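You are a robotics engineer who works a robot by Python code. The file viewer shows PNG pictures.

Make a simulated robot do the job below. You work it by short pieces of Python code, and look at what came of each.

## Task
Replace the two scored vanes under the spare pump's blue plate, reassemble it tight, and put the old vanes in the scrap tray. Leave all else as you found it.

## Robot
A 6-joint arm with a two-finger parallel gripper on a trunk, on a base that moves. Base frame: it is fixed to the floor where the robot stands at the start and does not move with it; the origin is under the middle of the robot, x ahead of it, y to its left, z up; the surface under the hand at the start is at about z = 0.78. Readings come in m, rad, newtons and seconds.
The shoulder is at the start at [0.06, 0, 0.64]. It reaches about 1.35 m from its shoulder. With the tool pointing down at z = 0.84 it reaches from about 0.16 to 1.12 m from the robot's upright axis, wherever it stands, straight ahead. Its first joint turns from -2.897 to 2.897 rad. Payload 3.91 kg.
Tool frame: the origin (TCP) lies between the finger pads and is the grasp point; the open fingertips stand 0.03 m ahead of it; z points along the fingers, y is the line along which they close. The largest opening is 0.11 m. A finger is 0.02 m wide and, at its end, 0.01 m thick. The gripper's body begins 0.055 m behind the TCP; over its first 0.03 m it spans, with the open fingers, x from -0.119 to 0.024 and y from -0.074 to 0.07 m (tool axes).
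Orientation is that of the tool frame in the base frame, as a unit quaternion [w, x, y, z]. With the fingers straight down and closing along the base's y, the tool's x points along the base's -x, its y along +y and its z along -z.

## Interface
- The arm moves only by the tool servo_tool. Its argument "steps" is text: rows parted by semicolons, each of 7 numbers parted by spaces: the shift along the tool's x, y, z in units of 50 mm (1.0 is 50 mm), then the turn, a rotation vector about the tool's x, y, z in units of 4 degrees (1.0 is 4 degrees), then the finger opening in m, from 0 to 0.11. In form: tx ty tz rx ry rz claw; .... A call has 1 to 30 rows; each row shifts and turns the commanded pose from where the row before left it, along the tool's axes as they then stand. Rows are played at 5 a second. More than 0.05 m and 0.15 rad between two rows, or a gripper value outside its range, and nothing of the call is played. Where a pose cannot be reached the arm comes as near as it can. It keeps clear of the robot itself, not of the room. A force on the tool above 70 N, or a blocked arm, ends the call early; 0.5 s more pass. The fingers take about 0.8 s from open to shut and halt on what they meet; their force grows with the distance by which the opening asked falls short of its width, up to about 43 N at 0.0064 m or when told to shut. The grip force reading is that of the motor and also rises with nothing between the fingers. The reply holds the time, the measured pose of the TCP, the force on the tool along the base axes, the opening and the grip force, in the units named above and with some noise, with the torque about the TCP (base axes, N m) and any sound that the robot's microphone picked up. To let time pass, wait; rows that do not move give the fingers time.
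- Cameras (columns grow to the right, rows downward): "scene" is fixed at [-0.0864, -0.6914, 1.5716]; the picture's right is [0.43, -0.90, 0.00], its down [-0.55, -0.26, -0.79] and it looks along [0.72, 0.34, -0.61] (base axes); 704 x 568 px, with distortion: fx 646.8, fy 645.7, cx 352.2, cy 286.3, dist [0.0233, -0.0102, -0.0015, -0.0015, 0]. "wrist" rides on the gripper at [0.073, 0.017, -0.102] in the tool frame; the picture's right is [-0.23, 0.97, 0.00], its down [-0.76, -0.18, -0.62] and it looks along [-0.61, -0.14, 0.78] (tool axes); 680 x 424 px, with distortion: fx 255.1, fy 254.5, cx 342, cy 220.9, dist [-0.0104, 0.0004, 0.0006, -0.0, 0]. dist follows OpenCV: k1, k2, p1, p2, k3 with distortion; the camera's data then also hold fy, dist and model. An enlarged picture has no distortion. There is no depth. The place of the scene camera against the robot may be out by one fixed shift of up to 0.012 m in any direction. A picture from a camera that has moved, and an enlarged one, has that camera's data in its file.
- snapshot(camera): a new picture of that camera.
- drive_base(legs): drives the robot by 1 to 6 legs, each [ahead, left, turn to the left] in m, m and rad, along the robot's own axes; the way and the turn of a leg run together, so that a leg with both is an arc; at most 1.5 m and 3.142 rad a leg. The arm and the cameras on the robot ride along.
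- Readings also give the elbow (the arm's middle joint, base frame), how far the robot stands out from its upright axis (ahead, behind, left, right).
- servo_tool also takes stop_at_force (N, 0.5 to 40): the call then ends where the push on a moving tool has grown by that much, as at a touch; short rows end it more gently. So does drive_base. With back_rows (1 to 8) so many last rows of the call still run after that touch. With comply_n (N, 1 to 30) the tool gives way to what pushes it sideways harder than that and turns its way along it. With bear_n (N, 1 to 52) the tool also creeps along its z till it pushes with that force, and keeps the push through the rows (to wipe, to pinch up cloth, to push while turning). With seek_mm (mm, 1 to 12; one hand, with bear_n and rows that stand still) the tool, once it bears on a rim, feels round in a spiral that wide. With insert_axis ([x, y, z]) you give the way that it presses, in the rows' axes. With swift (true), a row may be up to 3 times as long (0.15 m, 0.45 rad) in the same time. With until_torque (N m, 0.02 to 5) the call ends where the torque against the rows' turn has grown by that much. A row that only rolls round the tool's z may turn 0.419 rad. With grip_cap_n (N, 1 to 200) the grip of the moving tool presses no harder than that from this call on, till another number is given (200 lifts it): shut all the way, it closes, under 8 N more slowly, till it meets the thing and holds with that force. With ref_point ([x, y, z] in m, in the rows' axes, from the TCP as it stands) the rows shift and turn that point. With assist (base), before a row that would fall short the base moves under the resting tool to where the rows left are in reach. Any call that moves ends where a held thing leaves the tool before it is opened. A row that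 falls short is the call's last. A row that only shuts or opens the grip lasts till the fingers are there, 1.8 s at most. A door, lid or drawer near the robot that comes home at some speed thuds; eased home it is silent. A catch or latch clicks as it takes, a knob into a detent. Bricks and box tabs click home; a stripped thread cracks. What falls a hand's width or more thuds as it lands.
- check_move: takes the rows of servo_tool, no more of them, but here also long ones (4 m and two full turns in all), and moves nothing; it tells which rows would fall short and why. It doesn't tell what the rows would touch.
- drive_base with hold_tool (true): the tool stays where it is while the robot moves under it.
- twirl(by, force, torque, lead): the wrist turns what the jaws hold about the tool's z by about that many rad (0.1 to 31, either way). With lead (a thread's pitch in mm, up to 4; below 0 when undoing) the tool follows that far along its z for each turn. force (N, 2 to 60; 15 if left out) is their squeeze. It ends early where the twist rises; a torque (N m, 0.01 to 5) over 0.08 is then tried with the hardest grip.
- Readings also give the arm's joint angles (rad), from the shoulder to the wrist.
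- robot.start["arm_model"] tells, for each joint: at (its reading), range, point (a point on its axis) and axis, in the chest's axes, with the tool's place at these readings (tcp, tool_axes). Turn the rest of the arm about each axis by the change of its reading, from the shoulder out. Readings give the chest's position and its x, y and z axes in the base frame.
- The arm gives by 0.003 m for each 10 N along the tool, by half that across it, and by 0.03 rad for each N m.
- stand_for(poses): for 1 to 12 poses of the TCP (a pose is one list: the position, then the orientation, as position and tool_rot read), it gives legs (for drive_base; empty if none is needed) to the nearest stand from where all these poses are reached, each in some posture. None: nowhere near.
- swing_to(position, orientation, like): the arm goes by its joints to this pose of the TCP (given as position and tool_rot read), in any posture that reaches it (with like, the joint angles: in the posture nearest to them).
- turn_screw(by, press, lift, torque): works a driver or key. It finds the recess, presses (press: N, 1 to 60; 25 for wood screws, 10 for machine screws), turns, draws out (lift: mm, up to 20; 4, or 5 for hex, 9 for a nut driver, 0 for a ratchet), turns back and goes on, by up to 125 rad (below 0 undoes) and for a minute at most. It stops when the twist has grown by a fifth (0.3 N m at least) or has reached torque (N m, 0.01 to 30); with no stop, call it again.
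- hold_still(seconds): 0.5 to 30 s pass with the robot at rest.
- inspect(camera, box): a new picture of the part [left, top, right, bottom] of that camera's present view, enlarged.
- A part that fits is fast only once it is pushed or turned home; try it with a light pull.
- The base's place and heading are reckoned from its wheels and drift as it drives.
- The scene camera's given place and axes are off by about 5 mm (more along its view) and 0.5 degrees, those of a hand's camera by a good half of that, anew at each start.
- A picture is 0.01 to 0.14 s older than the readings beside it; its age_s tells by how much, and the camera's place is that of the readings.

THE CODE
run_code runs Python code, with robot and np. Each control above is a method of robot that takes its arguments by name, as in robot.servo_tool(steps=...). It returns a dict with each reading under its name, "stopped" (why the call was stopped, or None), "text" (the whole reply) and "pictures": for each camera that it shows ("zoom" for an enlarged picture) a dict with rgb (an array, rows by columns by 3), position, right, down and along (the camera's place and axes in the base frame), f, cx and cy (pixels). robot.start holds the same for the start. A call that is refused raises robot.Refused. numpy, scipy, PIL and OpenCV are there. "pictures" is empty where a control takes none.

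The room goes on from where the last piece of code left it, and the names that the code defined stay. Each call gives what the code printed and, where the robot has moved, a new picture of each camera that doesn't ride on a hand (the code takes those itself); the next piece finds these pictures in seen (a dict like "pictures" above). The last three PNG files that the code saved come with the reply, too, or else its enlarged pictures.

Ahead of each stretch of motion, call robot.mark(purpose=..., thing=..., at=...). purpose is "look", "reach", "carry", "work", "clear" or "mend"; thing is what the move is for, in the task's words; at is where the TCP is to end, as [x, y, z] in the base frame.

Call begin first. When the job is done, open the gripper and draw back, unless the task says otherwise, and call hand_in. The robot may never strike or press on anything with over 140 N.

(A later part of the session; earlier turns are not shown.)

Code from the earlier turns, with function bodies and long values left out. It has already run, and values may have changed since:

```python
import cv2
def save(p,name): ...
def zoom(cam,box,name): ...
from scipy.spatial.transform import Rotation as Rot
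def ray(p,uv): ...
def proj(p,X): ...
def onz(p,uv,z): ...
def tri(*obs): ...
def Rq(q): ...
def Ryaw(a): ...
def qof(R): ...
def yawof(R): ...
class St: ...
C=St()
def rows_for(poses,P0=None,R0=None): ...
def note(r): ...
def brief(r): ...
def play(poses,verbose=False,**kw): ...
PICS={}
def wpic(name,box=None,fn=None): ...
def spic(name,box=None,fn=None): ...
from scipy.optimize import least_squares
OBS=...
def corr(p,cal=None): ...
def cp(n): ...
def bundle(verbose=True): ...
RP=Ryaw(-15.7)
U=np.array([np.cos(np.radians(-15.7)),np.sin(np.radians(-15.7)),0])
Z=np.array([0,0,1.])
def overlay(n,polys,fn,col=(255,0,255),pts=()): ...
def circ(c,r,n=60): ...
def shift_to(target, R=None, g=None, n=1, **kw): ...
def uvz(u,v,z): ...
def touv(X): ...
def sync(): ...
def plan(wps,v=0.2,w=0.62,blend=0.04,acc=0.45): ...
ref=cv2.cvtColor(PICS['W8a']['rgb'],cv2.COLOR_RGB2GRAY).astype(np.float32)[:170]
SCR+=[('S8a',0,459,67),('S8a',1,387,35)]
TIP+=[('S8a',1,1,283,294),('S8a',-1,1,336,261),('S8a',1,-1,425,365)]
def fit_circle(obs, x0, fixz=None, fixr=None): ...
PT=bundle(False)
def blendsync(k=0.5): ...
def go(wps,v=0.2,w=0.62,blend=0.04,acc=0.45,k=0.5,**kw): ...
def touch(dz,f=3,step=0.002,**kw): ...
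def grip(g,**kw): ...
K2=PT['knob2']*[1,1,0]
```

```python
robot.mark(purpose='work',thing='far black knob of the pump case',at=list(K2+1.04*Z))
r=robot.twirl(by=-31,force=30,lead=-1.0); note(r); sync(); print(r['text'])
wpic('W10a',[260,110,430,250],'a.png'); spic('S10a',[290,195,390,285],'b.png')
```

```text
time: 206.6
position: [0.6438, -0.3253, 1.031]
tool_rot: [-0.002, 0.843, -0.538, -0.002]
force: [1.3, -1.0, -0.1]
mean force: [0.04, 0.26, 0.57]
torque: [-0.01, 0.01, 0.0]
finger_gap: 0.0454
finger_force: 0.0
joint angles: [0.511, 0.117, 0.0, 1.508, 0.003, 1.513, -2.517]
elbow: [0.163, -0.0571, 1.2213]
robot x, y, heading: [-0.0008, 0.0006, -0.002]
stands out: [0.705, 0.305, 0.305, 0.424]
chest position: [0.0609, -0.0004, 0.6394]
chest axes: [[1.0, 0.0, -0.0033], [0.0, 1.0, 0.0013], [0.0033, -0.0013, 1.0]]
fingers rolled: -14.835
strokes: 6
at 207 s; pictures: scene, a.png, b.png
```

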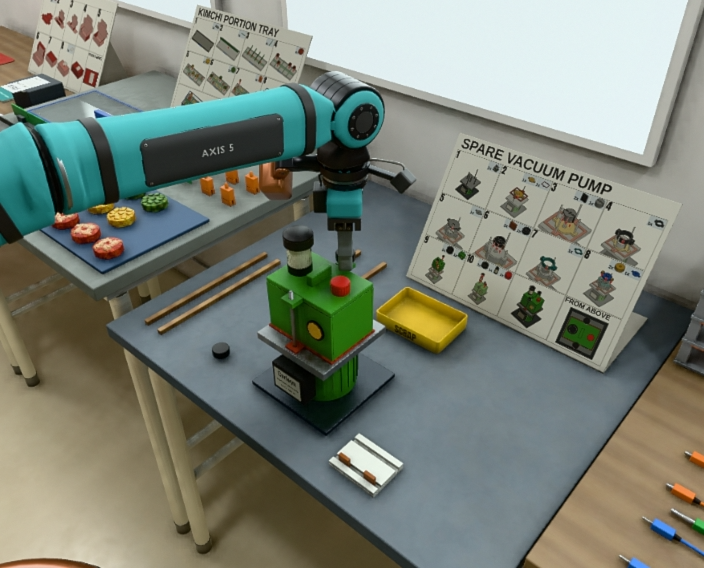

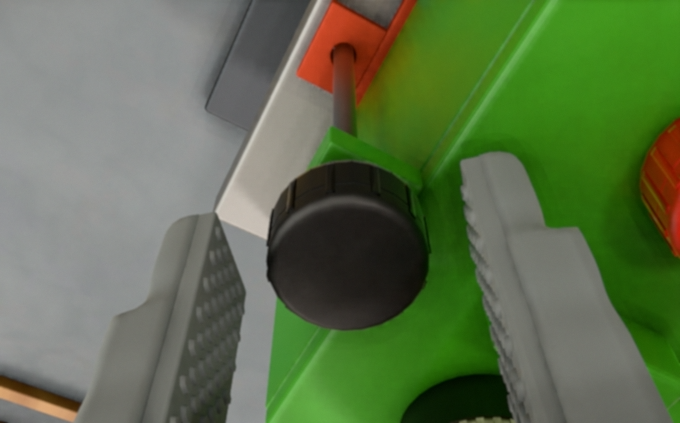

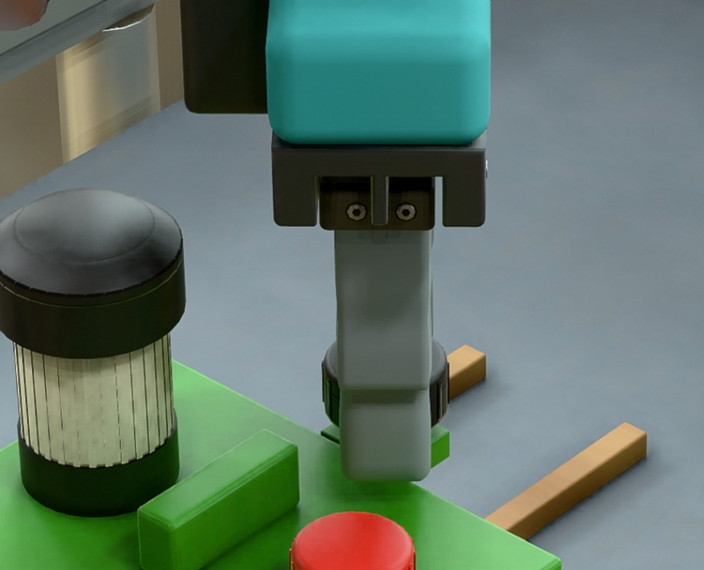

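```python
r=robot.twirl(by=-31,force=20,lead=-1.0); note(r); sync(); print(r['text'])
wpic('W11a',[260,110,430,250],'a.png'); spic('S11a',[290,195,390,285],'b.png')
```

```text
time: 262.4
position: [0.6438, -0.3251, 1.0379]
tool_rot: [-0.01, 0.845, -0.535, 0.002]
force: [1.3, -0.3, 0.1]
torque: [-0.01, 0.01, -0.03]
finger_gap: 0.0292
finger_force: 20.7
joint angles: [0.515, 0.115, 0.0, 1.501, 0.019, 1.52, -2.529]
elbow: [0.1594, -0.0565, 1.2274]
robot x, y, heading: [-0.0008, 0.0006, -0.002]
stands out: [0.703, 0.305, 0.305, 0.425]
chest position: [0.0609, -0.0004, 0.6394]
chest axes: [[1.0, 0.0, -0.0033], [0.0, 1.0, 0.0013], [0.0033, -0.0013, 1.0]]
fingers rolled: -12.566
strokes: 5
stopped: it has come off its thread and is still held
at 262 s; pictures: scene, a.png, b.png
```

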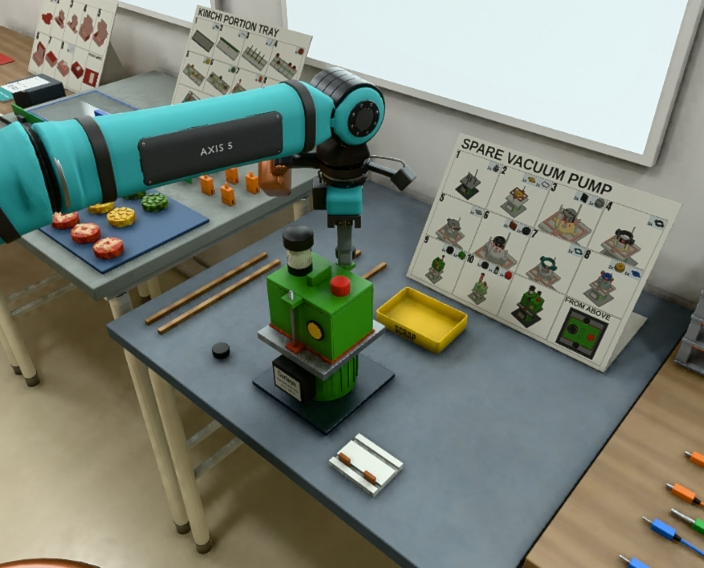

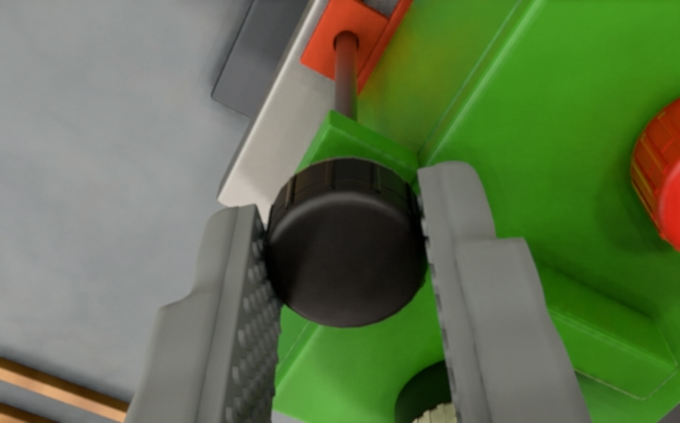

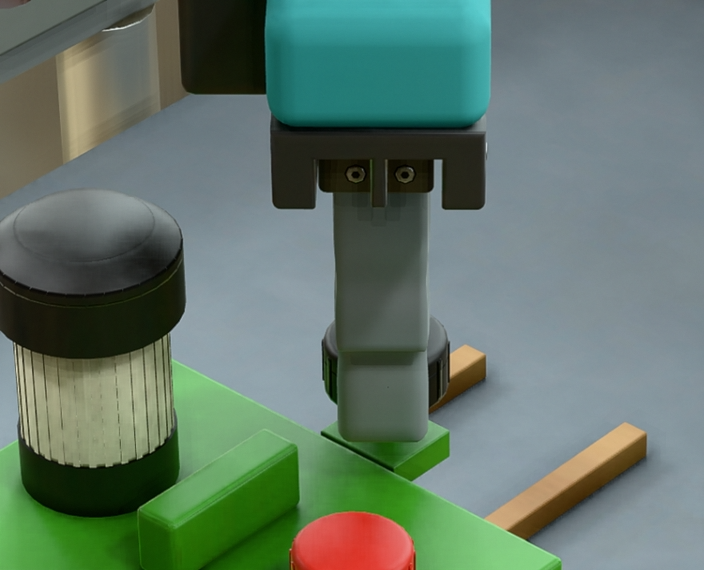

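```python
C.g=0.0; KN2_off=C.Pm.copy(); KP2=uvz(-0.015,0.18,0)
robot.mark(purpose='carry',thing='far black knob of the pump case',at=list(KP2+0.816*Z))
r=go([(C.Pm*[1,1,0]+1.072*Z,Ryaw(yawof(C.Rm)),0.0,0.08),(uvz(0.075,0.10,1.075),Ryaw(70),0.0),(KP2+0.99*Z,Ryaw(20),0.0),(KP2+0.86*Z,RP,0.0),(KP2+0.824*Z,RP,0.0,0.1)],blend=0.03,w=0.7,grip_cap_n=20)
wpic('W12a',[260,110,430,250],'a.png')
```

```text
t 267.3 pos [ 0.62   -0.1315  0.8223] err mm [-1.8 -0.1 -1.7] yaw -15.5 rot err deg [ 0.21 -0.14  0.19] F [-0.4, 0.5, 0.0] T [0.01, 0.05, 0.02] gap 0.0292 21.0 stop None
at 267 s; pictures: scene, a.png
```

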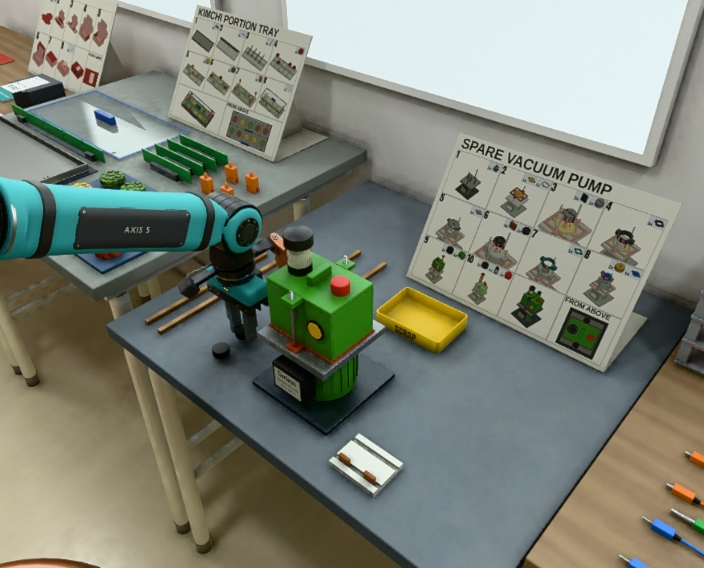

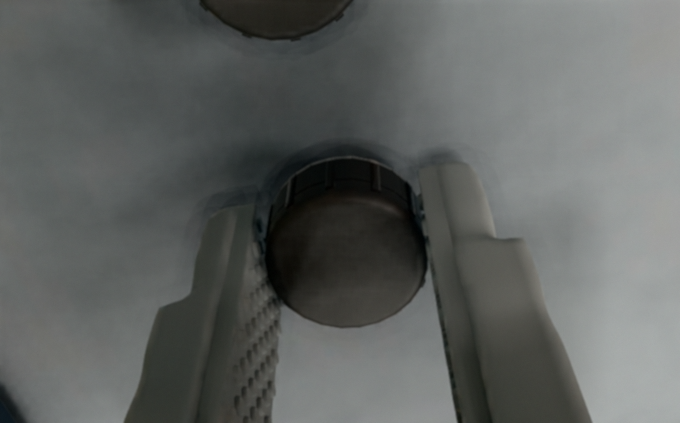

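```python
r=touch(0.012,f=2.5,step=0.0015); KP2_set=C.Pm.copy()
robot.mark(purpose='clear',thing='far black knob of the pump case',at=list(KP2_set+0.05*Z))
r=grip(0.044); wpic('W13a',[260,110,430,250])
O=(PT['knob1']+PT['knob2'])/2*[1,1,0]; print(O,touv(PT['hd+']),touv(PT['hd-']))
RC=Ryaw(74.3)
robot.mark(purpose='reach',thing='handle of the green pump case',at=list(uvz(0,0,1.026)))
r=go([(KP2_set+0.07*Z,RP,0.044),(uvz(-0.01,0.175,1.06),Ryaw(25),0.06),(uvz(0,0.08,1.135),Ryaw(60),0.06),(uvz(0,0,1.125),RC,0.06),(uvz(0,0,1.075),RC,0.06)],blend=0.04)
wpic('W14',None,'c.png'); wpic('W14a',[200,40,500,250],'a.png'); spic('S14a',[255,205,385,325],'b.png')
```

```text
t 269.4 pos [ 0.6199 -0.1314  0.8142] err mm [-1.9 -0.   2.2] yaw -15.4 rot err deg [ 0.1  -0.13  0.3 ] F [0.2, -0.6, 1.0] T [-0.03, 0.0, -0.03] gap 0.0292 20.3 stop stopped in row 8: the force on the tool changed by as much as was asked; the commanded pose now lies on the row's line, as far along as the tool got
time: 269.4
position: [0.6199, -0.1314, 0.8142]
tool_rot: [0.001, 0.134, 0.991, 0.001]
force: [0.2, -0.6, 1.0]
torque: [-0.03, 0.0, -0.03]
finger_gap: 0.0292
finger_force: 20.3
joint angles: [0.23, 0.03, 0.0, 2.016, 0.003, 1.091, 0.037]
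elbow: [0.12, -0.0141, 1.2304]
joints allow a turn about the tool's z of: [2.967, -2.967]
robot x, y, heading: [-0.0008, 0.0006, -0.002]
stands out: [0.74, 0.305, 0.305, 0.305]
chest position: [0.0607, 0.0001, 0.6394]
chest axes: [[1.0, 0.0, -0.003], [0.0, 1.0, 0.0005], [0.003, -0.0005, 1.0]]
stopped in row 8: the force on the tool changed by as much as was asked; the commanded pose now lies on the row's line, as far along as the tool got
t 270.0 pos [ 0.6191 -0.1313  0.8141] err mm [-0.8  0.1 -0.1] yaw -15.4 rot err deg [ 0.21 -0.14  0.3 ] F [0.4, 0.1, -0.1] T [0.0, 0.04, -0.01] gap 0.0443 0.1 stop None
[ 0.5878 -0.3089  0.    ] [0.0223 0.0051 1.0106] [ 0.0218 -0.0054  1.011 ]
t 274.1 pos [ 0.5874 -0.3092  1.0765] err mm [-0.4 -0.3  1.5] yaw 74.0 rot err deg [-0.07  0.09 -0.31] F [0.1, 0.2, -0.7] T [-0.02, 0.01, 0.0] gap 0.0602 0.0 stop None
at 274 s; pictures: scene, c.png, a.png, b.png
```

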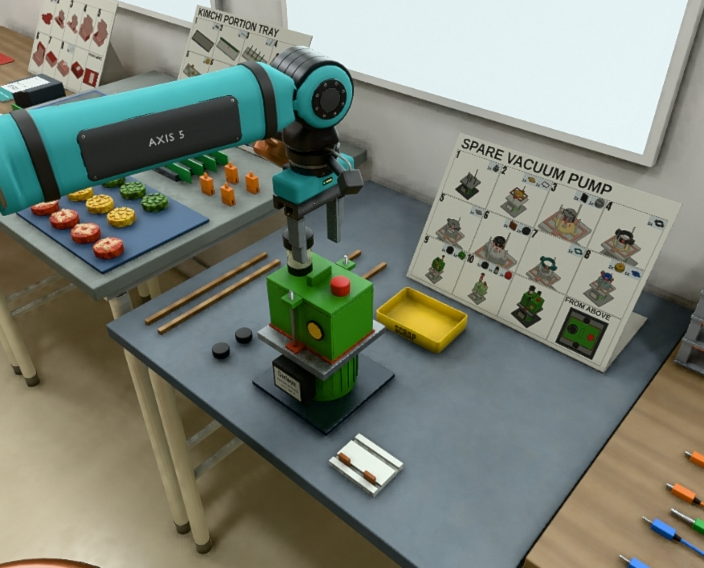

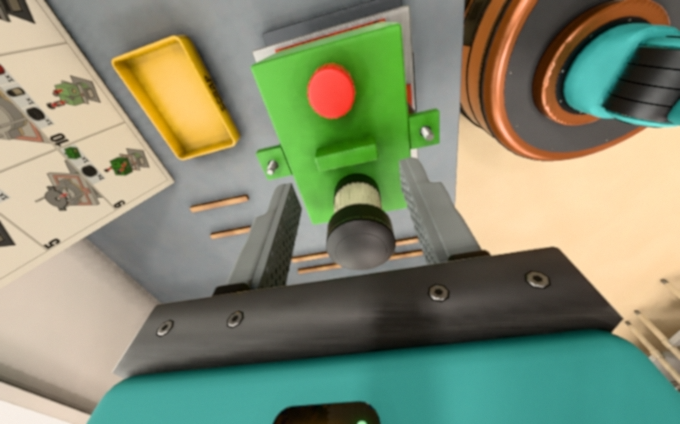

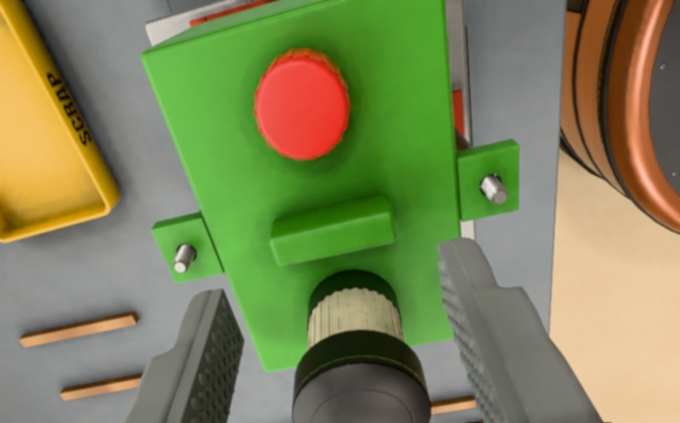

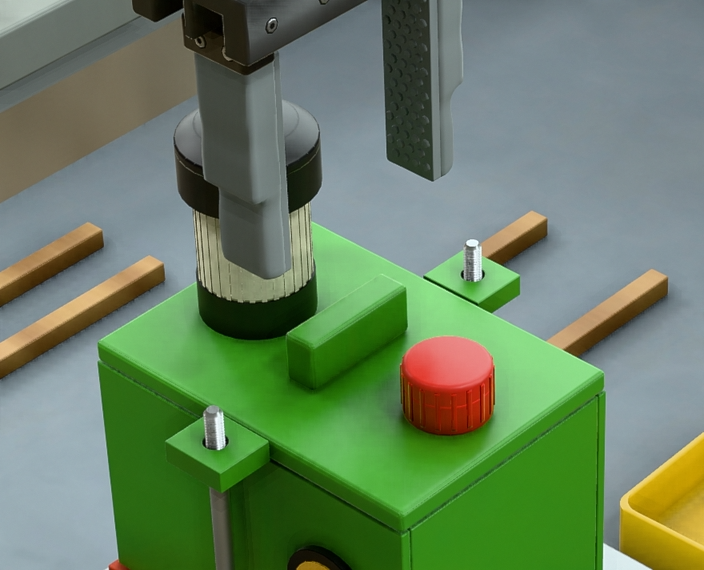

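```python
wpic('W14b',[385,95,465,160],'a.png'); wpic('W14c',[240,130,320,190],'b.png'); wpic('W14d',[240,10,420,120],'c.png'); spic('S14b',[320,238,370,283])
```

```text
at 274 s; pictures: a.png, b.png, c.png
```

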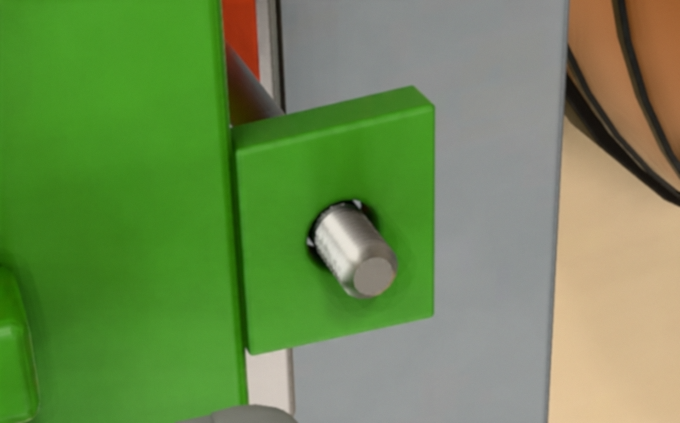

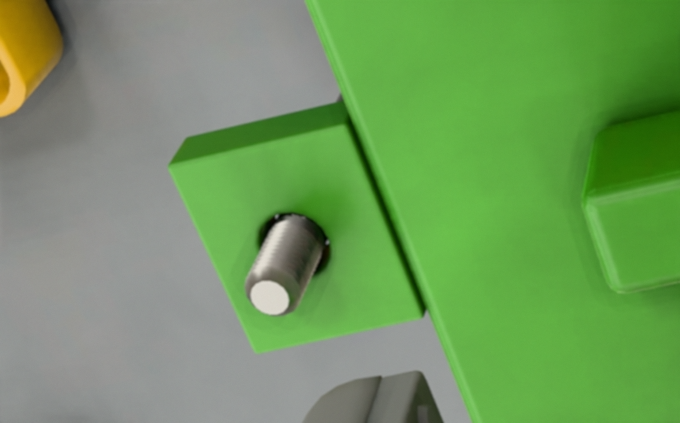

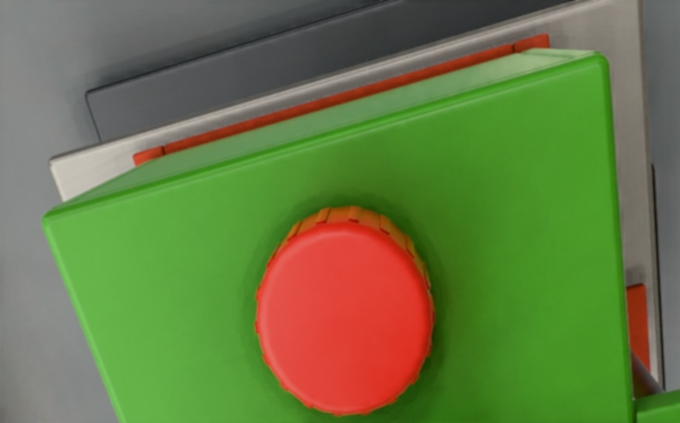

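```python
OBS['stud1']=[('W14b',373.5,277),('S6a',303,243),('S14a',212,409.5)]
OBS['stud2']=[('W14c',270,298),('S14a',472,243)]
OBS['lug1-']=[('W14b',435,107),('S6a',321,393),('W2b',196,118)]
OBS['lug1+']=[('W14b',434,317),('S6a',189,319),('W2b',421,73)]
OBS['lug1b-']=[('W14b',414,87),('S6a',323,442),('W2b',199,82)]
OBS['lug2-']=[('W14c',169,166),('S14a',520,275)]
OBS['lug2i-']=[('W14c',349,122),('S14a',478,302)]
OBS['red'].append(('W14d',344,319)); OBS['c1'].append(('W14d',606,55)); OBS['c4'].append(('W14d',43,220))
OBS['tab-'].append(('W14d',646,283)); OBS['hd+'].append(('W14c',617,294))
OBS['fl2-']=[('W14d',49,162),('S0b',666,379)]; OBS['base2-']=[('W14d',86,95),('S0b',690,509)]
OBS['knob2'].append(('W9a',345,265)); OBS['c4'].append(('W9a',21,227))
OBS['tab2-']=[('W10a',333,1),('W11a',301,62)]; del OBS['tab2-']
OBS['st3'].append(('W14a',140,379)); OBS['st3'].pop()
TIP+=[('S14a',1,-1,434,181),('S14a',-1,-1,387,159)]
PT=bundle()
```

```text
wrist [-2.697  -1.7236  1.0099] [ 0.0778 -0.2121 -0.1486] sd [0.242  0.5071 0.6697] [0.0613 0.0512 0.0403]
scene [0.1329 3.3731 7.9611] [ 0.2218 -0.4358  0.3221]
tool [ 23.5546  46.0693  25.2687 -64.5058  -0.1515   9.7267   1.0336  29.8503]
rms 0.8099726905374497 [(('knob2', 'S2a'), array([-0.2,  2.1])), (('knob2', 'W8a'), array([-0.4,  2.7])), (('knob2', 'W9a'), array([ 0.3, -3.6])), (('c2', 'S0a'), array([0.1, 2.1])), (('c4', 'W9a'), array([-0.2, -5.4])), (('tip-1-1', 'G2'), array([2. , 1.3])), (('tip1-1', 'W2a'), array([4.1, 0.5])), (('tip11', 'W2a'), array([4.6, 0.4]))]
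hA [ 0.4162 -0.476   0.792 ] [0.4 0.5 1. ]
hB [ 0.439  -0.3943  0.7917] [0.4 0.4 1. ]
hC [ 0.4637 -0.4893  0.7918] [0.4 0.5 1.1]
hD [ 0.4869 -0.4082  0.792 ] [0.4 0.4 1. ]
hE [ 0.4808 -0.494   0.792 ] [0.4 0.4 1. ]
hF [ 0.5037 -0.413   0.7924] [0.5 0.4 1.2]
hG [ 0.4561 -0.3991  0.792 ] [0.4 0.4 1. ]
hH [ 0.4713 -0.4913  0.7919] [0.4 0.4 1. ]
knob1 [ 0.5309 -0.2935  1.0129] [0.4 0.3 0.9]
red [ 0.5755 -0.3499  1.0122] [0.3 0.3 0.9]
knob2 [ 0.6424 -0.3251  1.0133] [0.5 0.3 1.2]
c1 [ 0.5254 -0.3594  0.9934] [0.3 0.3 0.9]
c2 [ 0.5625 -0.2331  0.99  ] [0.5 0.5 1.3]
c4 [ 0.614  -0.3843  0.9931] [0.4 0.3 1. ]
tab- [ 0.5185 -0.3021  0.9011] [0.3 0.4 1.1]
tab+ [ 0.5253 -0.2795  0.9011] [0.4 0.4 1.4]
fl- [ 0.4999 -0.3584  0.8977] [0.4 0.6 1.2]
fl+ [ 0.5378 -0.2215  0.8976] [0.5 0.5 1.2]
base+ [ 0.5293 -0.2054  0.7892] [0.7 0.6 1.7]
base- [ 0.483  -0.3674  0.7917] [0.4 0.6 1.3]
st1 [ 0.8631 -0.023   0.7895] [2.8 1.7 2.9]
st2 [ 0.8551 -0.0603  0.7863] [2.5 1.4 2.7]
st3 [ 0.8466 -0.1694  0.7858] [3.2 1.2 4. ]
hd+ [ 0.6091 -0.3103  1.0116] [0.5 0.3 1. ]
hd- [ 0.6062 -0.3203  1.0116] [0.4 0.3 0.9]
stud1 [ 0.5318 -0.2934  1.0065] [0.3 0.3 0.9]
stud2 [ 0.6419 -0.3254  1.0073] [0.9 0.5 1.5]
lug1- [ 0.5193 -0.3022  0.9947] [0.2 0.2 0.8]
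lug1+ [ 0.5257 -0.2797  0.9944] [0.3 0.3 0.8]
lug1b- [ 0.5191 -0.3021  0.9868] [0.3 0.3 0.9]
lug2- [ 0.6479 -0.3392  0.995 ] [0.9 0.4 1.5]
lug2i- [ 0.6278 -0.334   0.9958] [0.7 0.4 1.4]
fl2- [ 0.6355 -0.3968  0.8984] [0.7 0.4 1.8]
base2- [ 0.6455 -0.4133  0.787 ] [0.8 0.5 2. ]
at 274 s; pictures: none, as the robot has not moved
```

```python
O=(PT['stud1']+PT['stud2'])/2*[1,1,0]; print(O, np.degrees(np.arctan2(*(PT['stud2']-PT['stud1'])[[1,0]])))
r=go([(uvz(0,0,1.045),RC,0.06),(uvz(0,0,1.0265),RC,0.055)],v=0.1)
wpic('W15a',[200,60,500,270],'a.png')
r=grip(0.0,grip_cap_n=200)
CASE_G=C.Pm.copy(); CASE_R=C.Rm.copy(); CASE_Pc=C.P.copy(); CASE_Rc=C.R.copy()
wpic('W16',None); wpic('W16a',[200,60,500,270],'b.png'); spic('S16a',[255,205,385,325],'c.png'); spic('S16b',[250,290,390,390])
wpic('W16b',[410,130,510,210]); wpic('W16c',[210,160,310,230])
```

```text
[ 0.5869 -0.3094  0.    ] -16.223505593036247
t 275.7 pos [ 0.5887 -0.3094  1.0259] err mm [ 1.8  0.  -0.6] yaw 74.0 rot err deg [-0.05  0.25 -0.31] F [-0.1, 0.1, 0.0] T [-0.01, 0.0, 0.01] gap 0.0552 0.0 stop None
t 276.8 pos [ 0.5891 -0.3092  1.0259] err mm [ 2.2  0.2 -0.6] yaw 74.2 rot err deg [-0.02  0.41 -0.15] F [0.4, -0.9, 1.9] T [0.13, 0.25, 0.03] gap 0.0437 42.2 stop None
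at 277 s; pictures: scene, a.png, b.png, c.png
```

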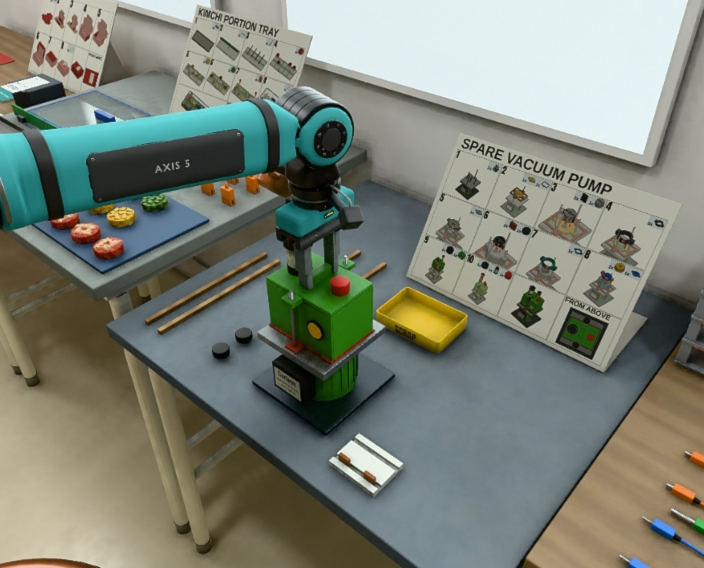

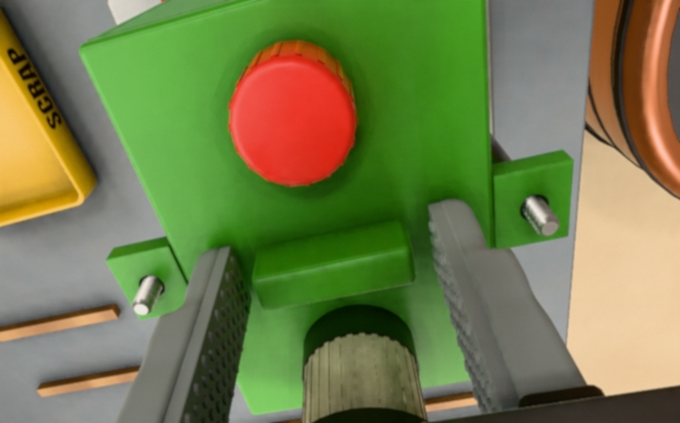

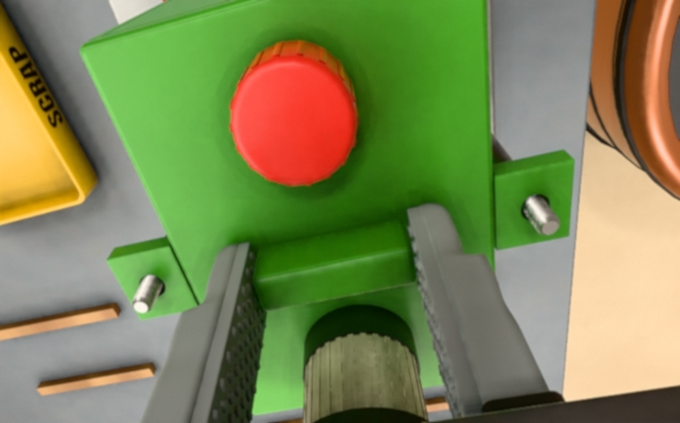

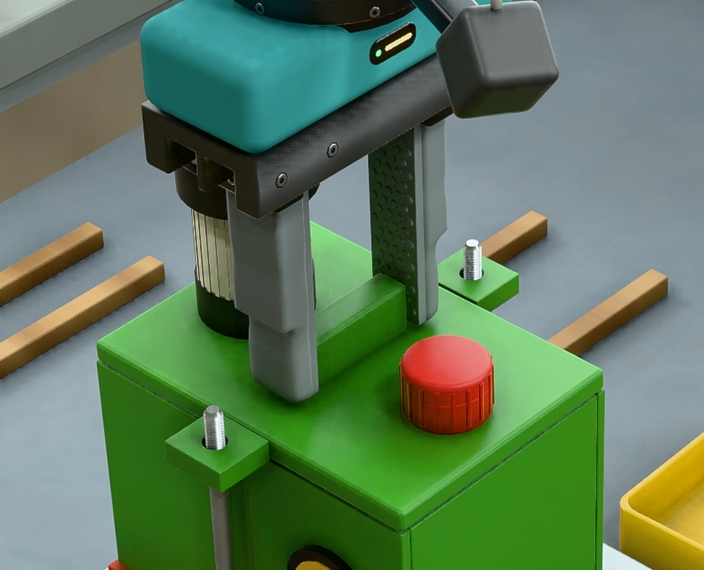

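```python
print(onz(cp('W15a'),(548,226),1.0068),onz(cp('W15a'),(141,308),1.0068))
robot.mark(purpose='carry',thing='green pump case',at=list(uvz(0.11,0.19,0.907)))
P0=C.P.copy()
r=go([(P0+0.025*Z,C.R,0.0,0.03),(P0+0.125*Z,C.R,0.0,0.08)],k=0,acc=0.2)
wpic('W17',None,'c.png');wpic('W17a',[200,60,500,270],'a.png'); spic('S17a',[240,170,400,380],'b.png')
```

```text
[ 0.5325 -0.2956  1.0068] [ 0.643  -0.3268  1.0068]
t 279.8 pos [ 0.5879 -0.3087  1.1518] err mm [1.  0.7 0.3] yaw 74.1 rot err deg [-0.21  0.27 -0.24] F [0.7, 0.1, -6.3] T [0.01, 0.0, 0.0] gap 0.0437 43.8 stop None
at 280 s; pictures: scene, c.png, a.png, b.png
```

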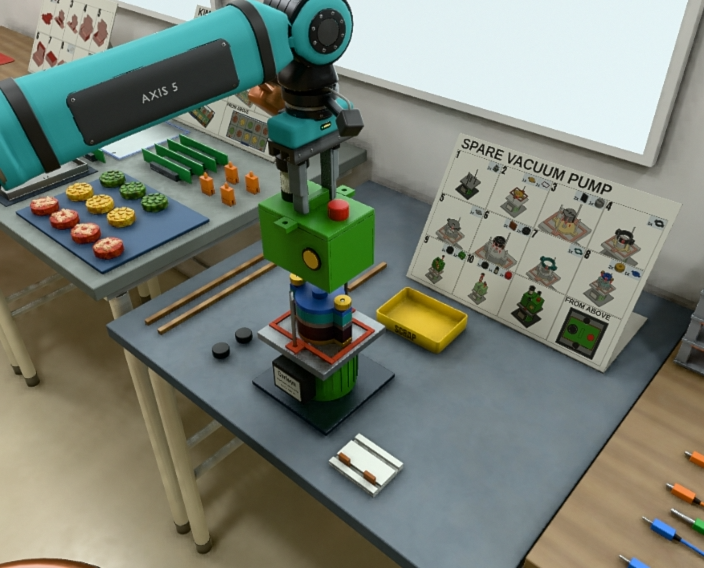

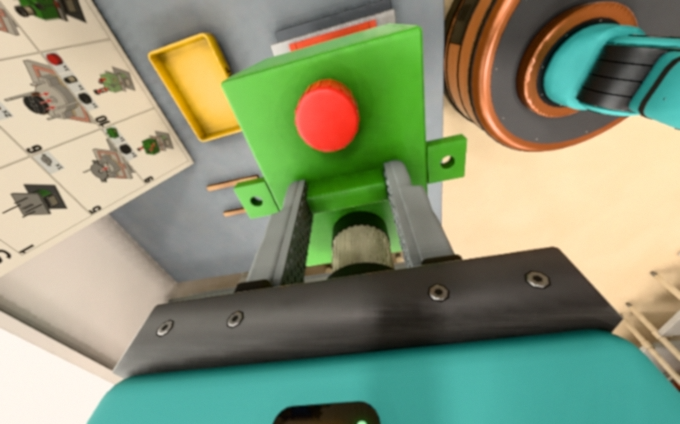

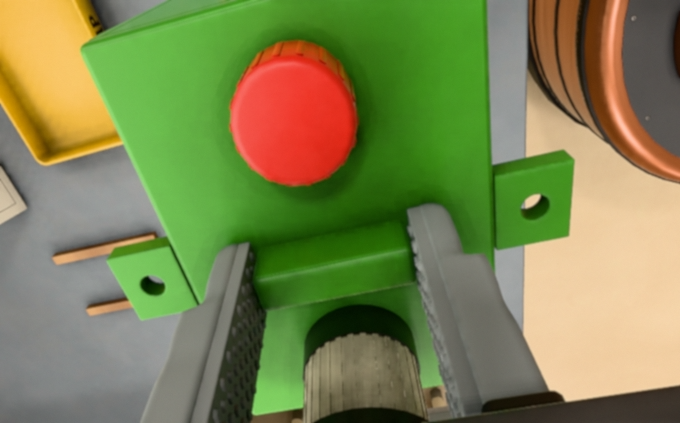

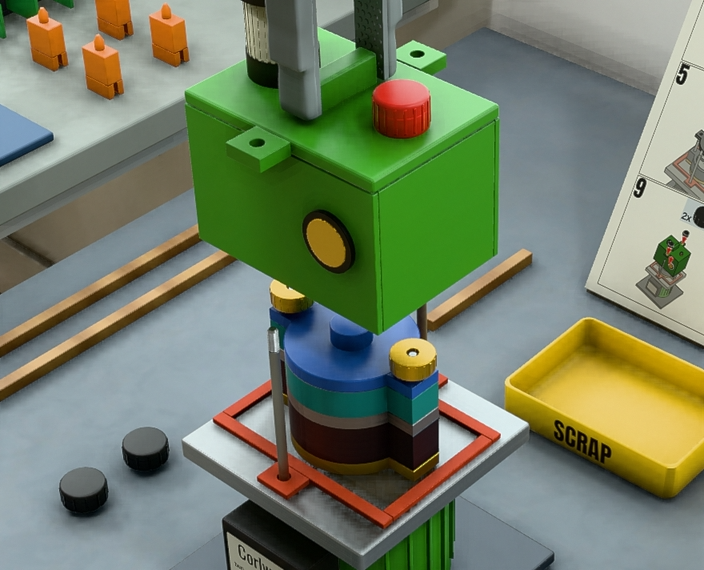

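```python
CP=uvz(0.11,0.19,0)
r=go([(CP+1.15*Z,RC,0.0),(CP+0.96*Z,RC,0.0),(CP+0.916*Z,RC,0.0,0.08)],v=0.16,acc=0.3,blend=0.05,k=0.3)
r=touch(0.018,f=8,step=0.0015)
wpic('W18a',[200,60,500,270],'a.png'); spic('S18a',[255,255,385,375],'b.png')
```

```text
t 284.0 pos [ 0.7454 -0.1554  0.9162] err mm [1.2 0.9 0.2] yaw 74.1 rot err deg [-0.21  0.27 -0.24] F [0.1, 0.0, -7.0] T [0.01, -0.02, 0.04] gap 0.0437 43.5 stop None
t 286.8 pos [ 0.7461 -0.1561  0.9055] err mm [1.9 0.2 7.5] yaw 74.1 rot err deg [-0.21  0.27 -0.24] F [0.6, 1.3, -4.2] T [0.18, 0.11, -0.02] gap 0.0437 43.1 stop stopped in row 12: the force on the tool changed by as much as was asked; the commanded pose now lies on the row's line, as far along as the tool got
time: 286.8
position: [0.7461, -0.1561, 0.9055]
tool_rot: [-0.003, -0.602, 0.798, 0.0]
force: [0.6, 1.3, -4.2]
torque: [0.18, 0.11, -0.02]
finger_gap: 0.0437
finger_force: 43.1
joint angles: [0.222, 0.194, 0.0, 1.644, -0.003, 1.304, -1.517]
elbow: [0.2178, -0.0354, 1.2109]
joints allow a turn about the tool's z of: [4.538, -1.396]
robot x, y, heading: [-0.0008, 0.0006, -0.002]
stands out: [0.864, 0.305, 0.305, 0.305]
chest position: [0.0627, 0.0001, 0.6392]
chest axes: [[1.0, 0.0, -0.0042], [0.0, 1.0, 0.0007], [0.0042, -0.0007, 1.0]]
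stopped in row 12: the force on the tool changed by as much as was asked; the commanded pose now lies on the row's line, as far along as the tool got
at 287 s; pictures: scene, a.png, b.png
```

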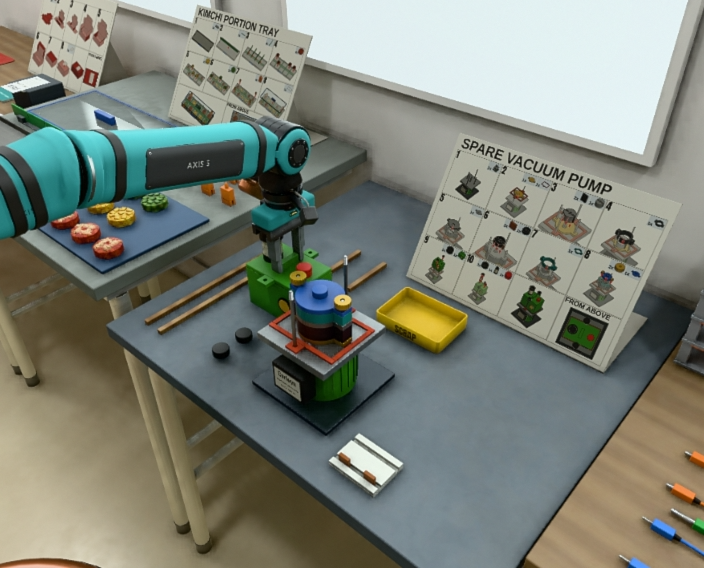

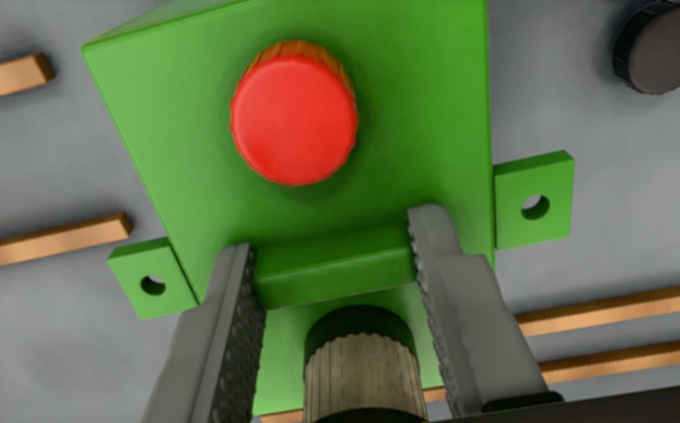

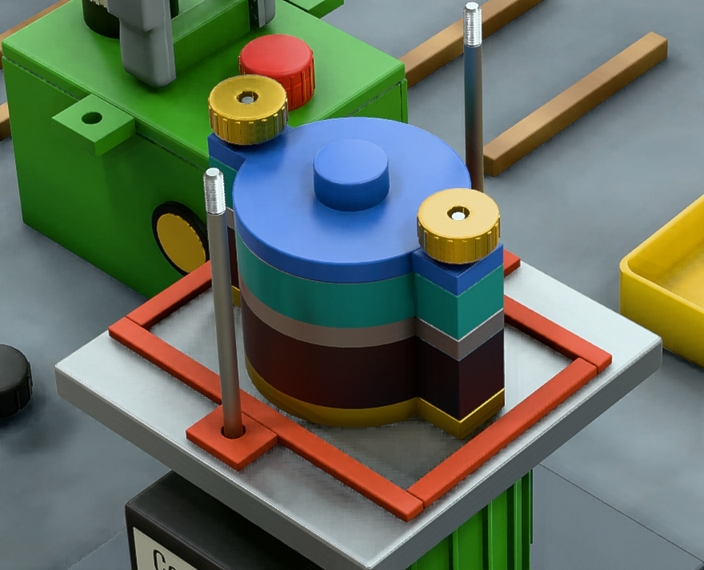

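```python
def onu(p,uv,u=0.0):
    o,d=ray(p,uv); t=((O+u*U-o)@U)/(d@U); return o+t*d
for n,uv in [('nutA',(247,96)),('nutB',(459,212)),('boss',(351,161))]: print(n,touv(onu(cp('S18a'),uv)))
for n,uv in [('stud1',(212,173)),('stud2',(472,6))]: print(n,touv(onz(cp('S18a'),uv,1.0065)))
spic('S18b',[280,262,360,332],'a.png'); spic('S18c',[320,285,365,325],'b.png')
```

```text
nutA [0.     0.0458 0.9813]
nutB [-0.     -0.0462  0.981 ]
boss [ 0.     -0.0003  0.9779]
stud1 [-0.0577  0.0005  1.0065]
stud2 [0.0583 0.     1.0065]
at 287 s; pictures: a.png, b.png
```

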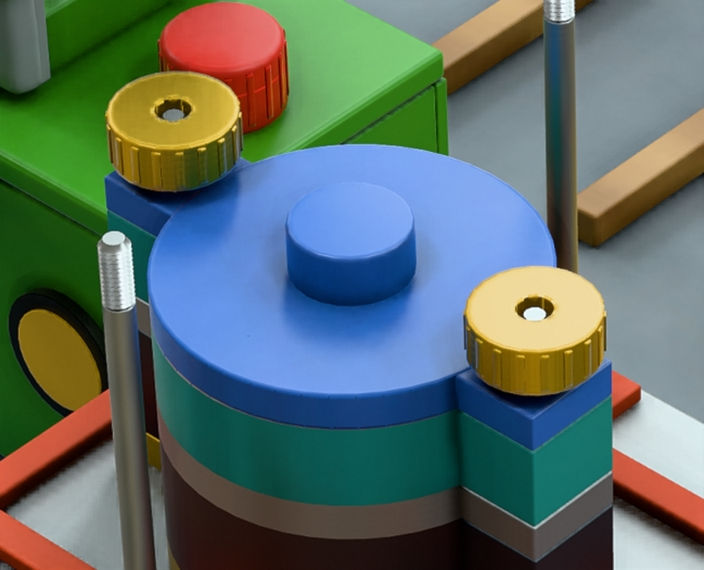

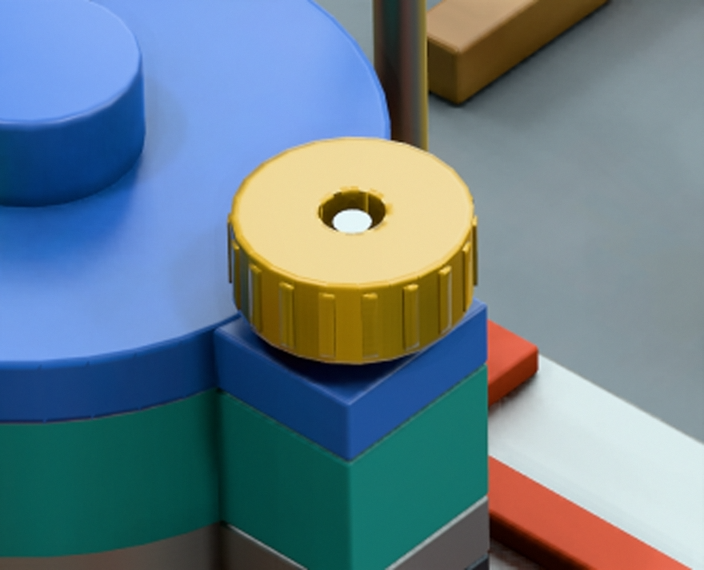

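```python
CASE_set=C.Pm.copy(); CASE_setR=C.Rm.copy()
robot.mark(purpose='clear',thing='green pump case',at=list(CASE_set+0.08*Z))
r=grip(0.058); wpic('W19a',[200,60,500,270],'c.png')
NA=uvz(0,0.046,0); NB=uvz(0,-0.046,0)
robot.mark(purpose='reach',thing='left brass nut on the blue plate',at=list(NA+1.001*Z))
r=go([(CASE_set+0.085*Z,RC,0.058),(uvz(0.04,0.11,1.06),Ryaw(25),0.046),(NA+1.06*Z,RP,0.036),(NA+1.03*Z,RP,0.036)],blend=0.035)
wpic('W20',None); wpic('W20a',[220,80,440,260],'a.png'); spic('S20a',[255,215,385,345],'b.png')
```

```text
t 288.2 pos [ 0.7456 -0.1564  0.9056] err mm [-0.5 -0.3  0.1] yaw 74.1 rot err deg [-0.05  0.25 -0.24] F [0.1, 0.0, 0.0] T [-0.01, 0.0, 0.02] gap 0.0577 0.0 stop None
t 292.3 pos [ 0.5993 -0.2647  1.0288] err mm [-0.   0.4 -1.2] yaw -15.6 rot err deg [-0.02 -0.11  0.07] F [0.5, 0.9, -0.1] T [-0.04, 0.0, -0.02] gap 0.0359 0.0 stop None
at 292 s; pictures: scene, c.png, a.png, b.png
```

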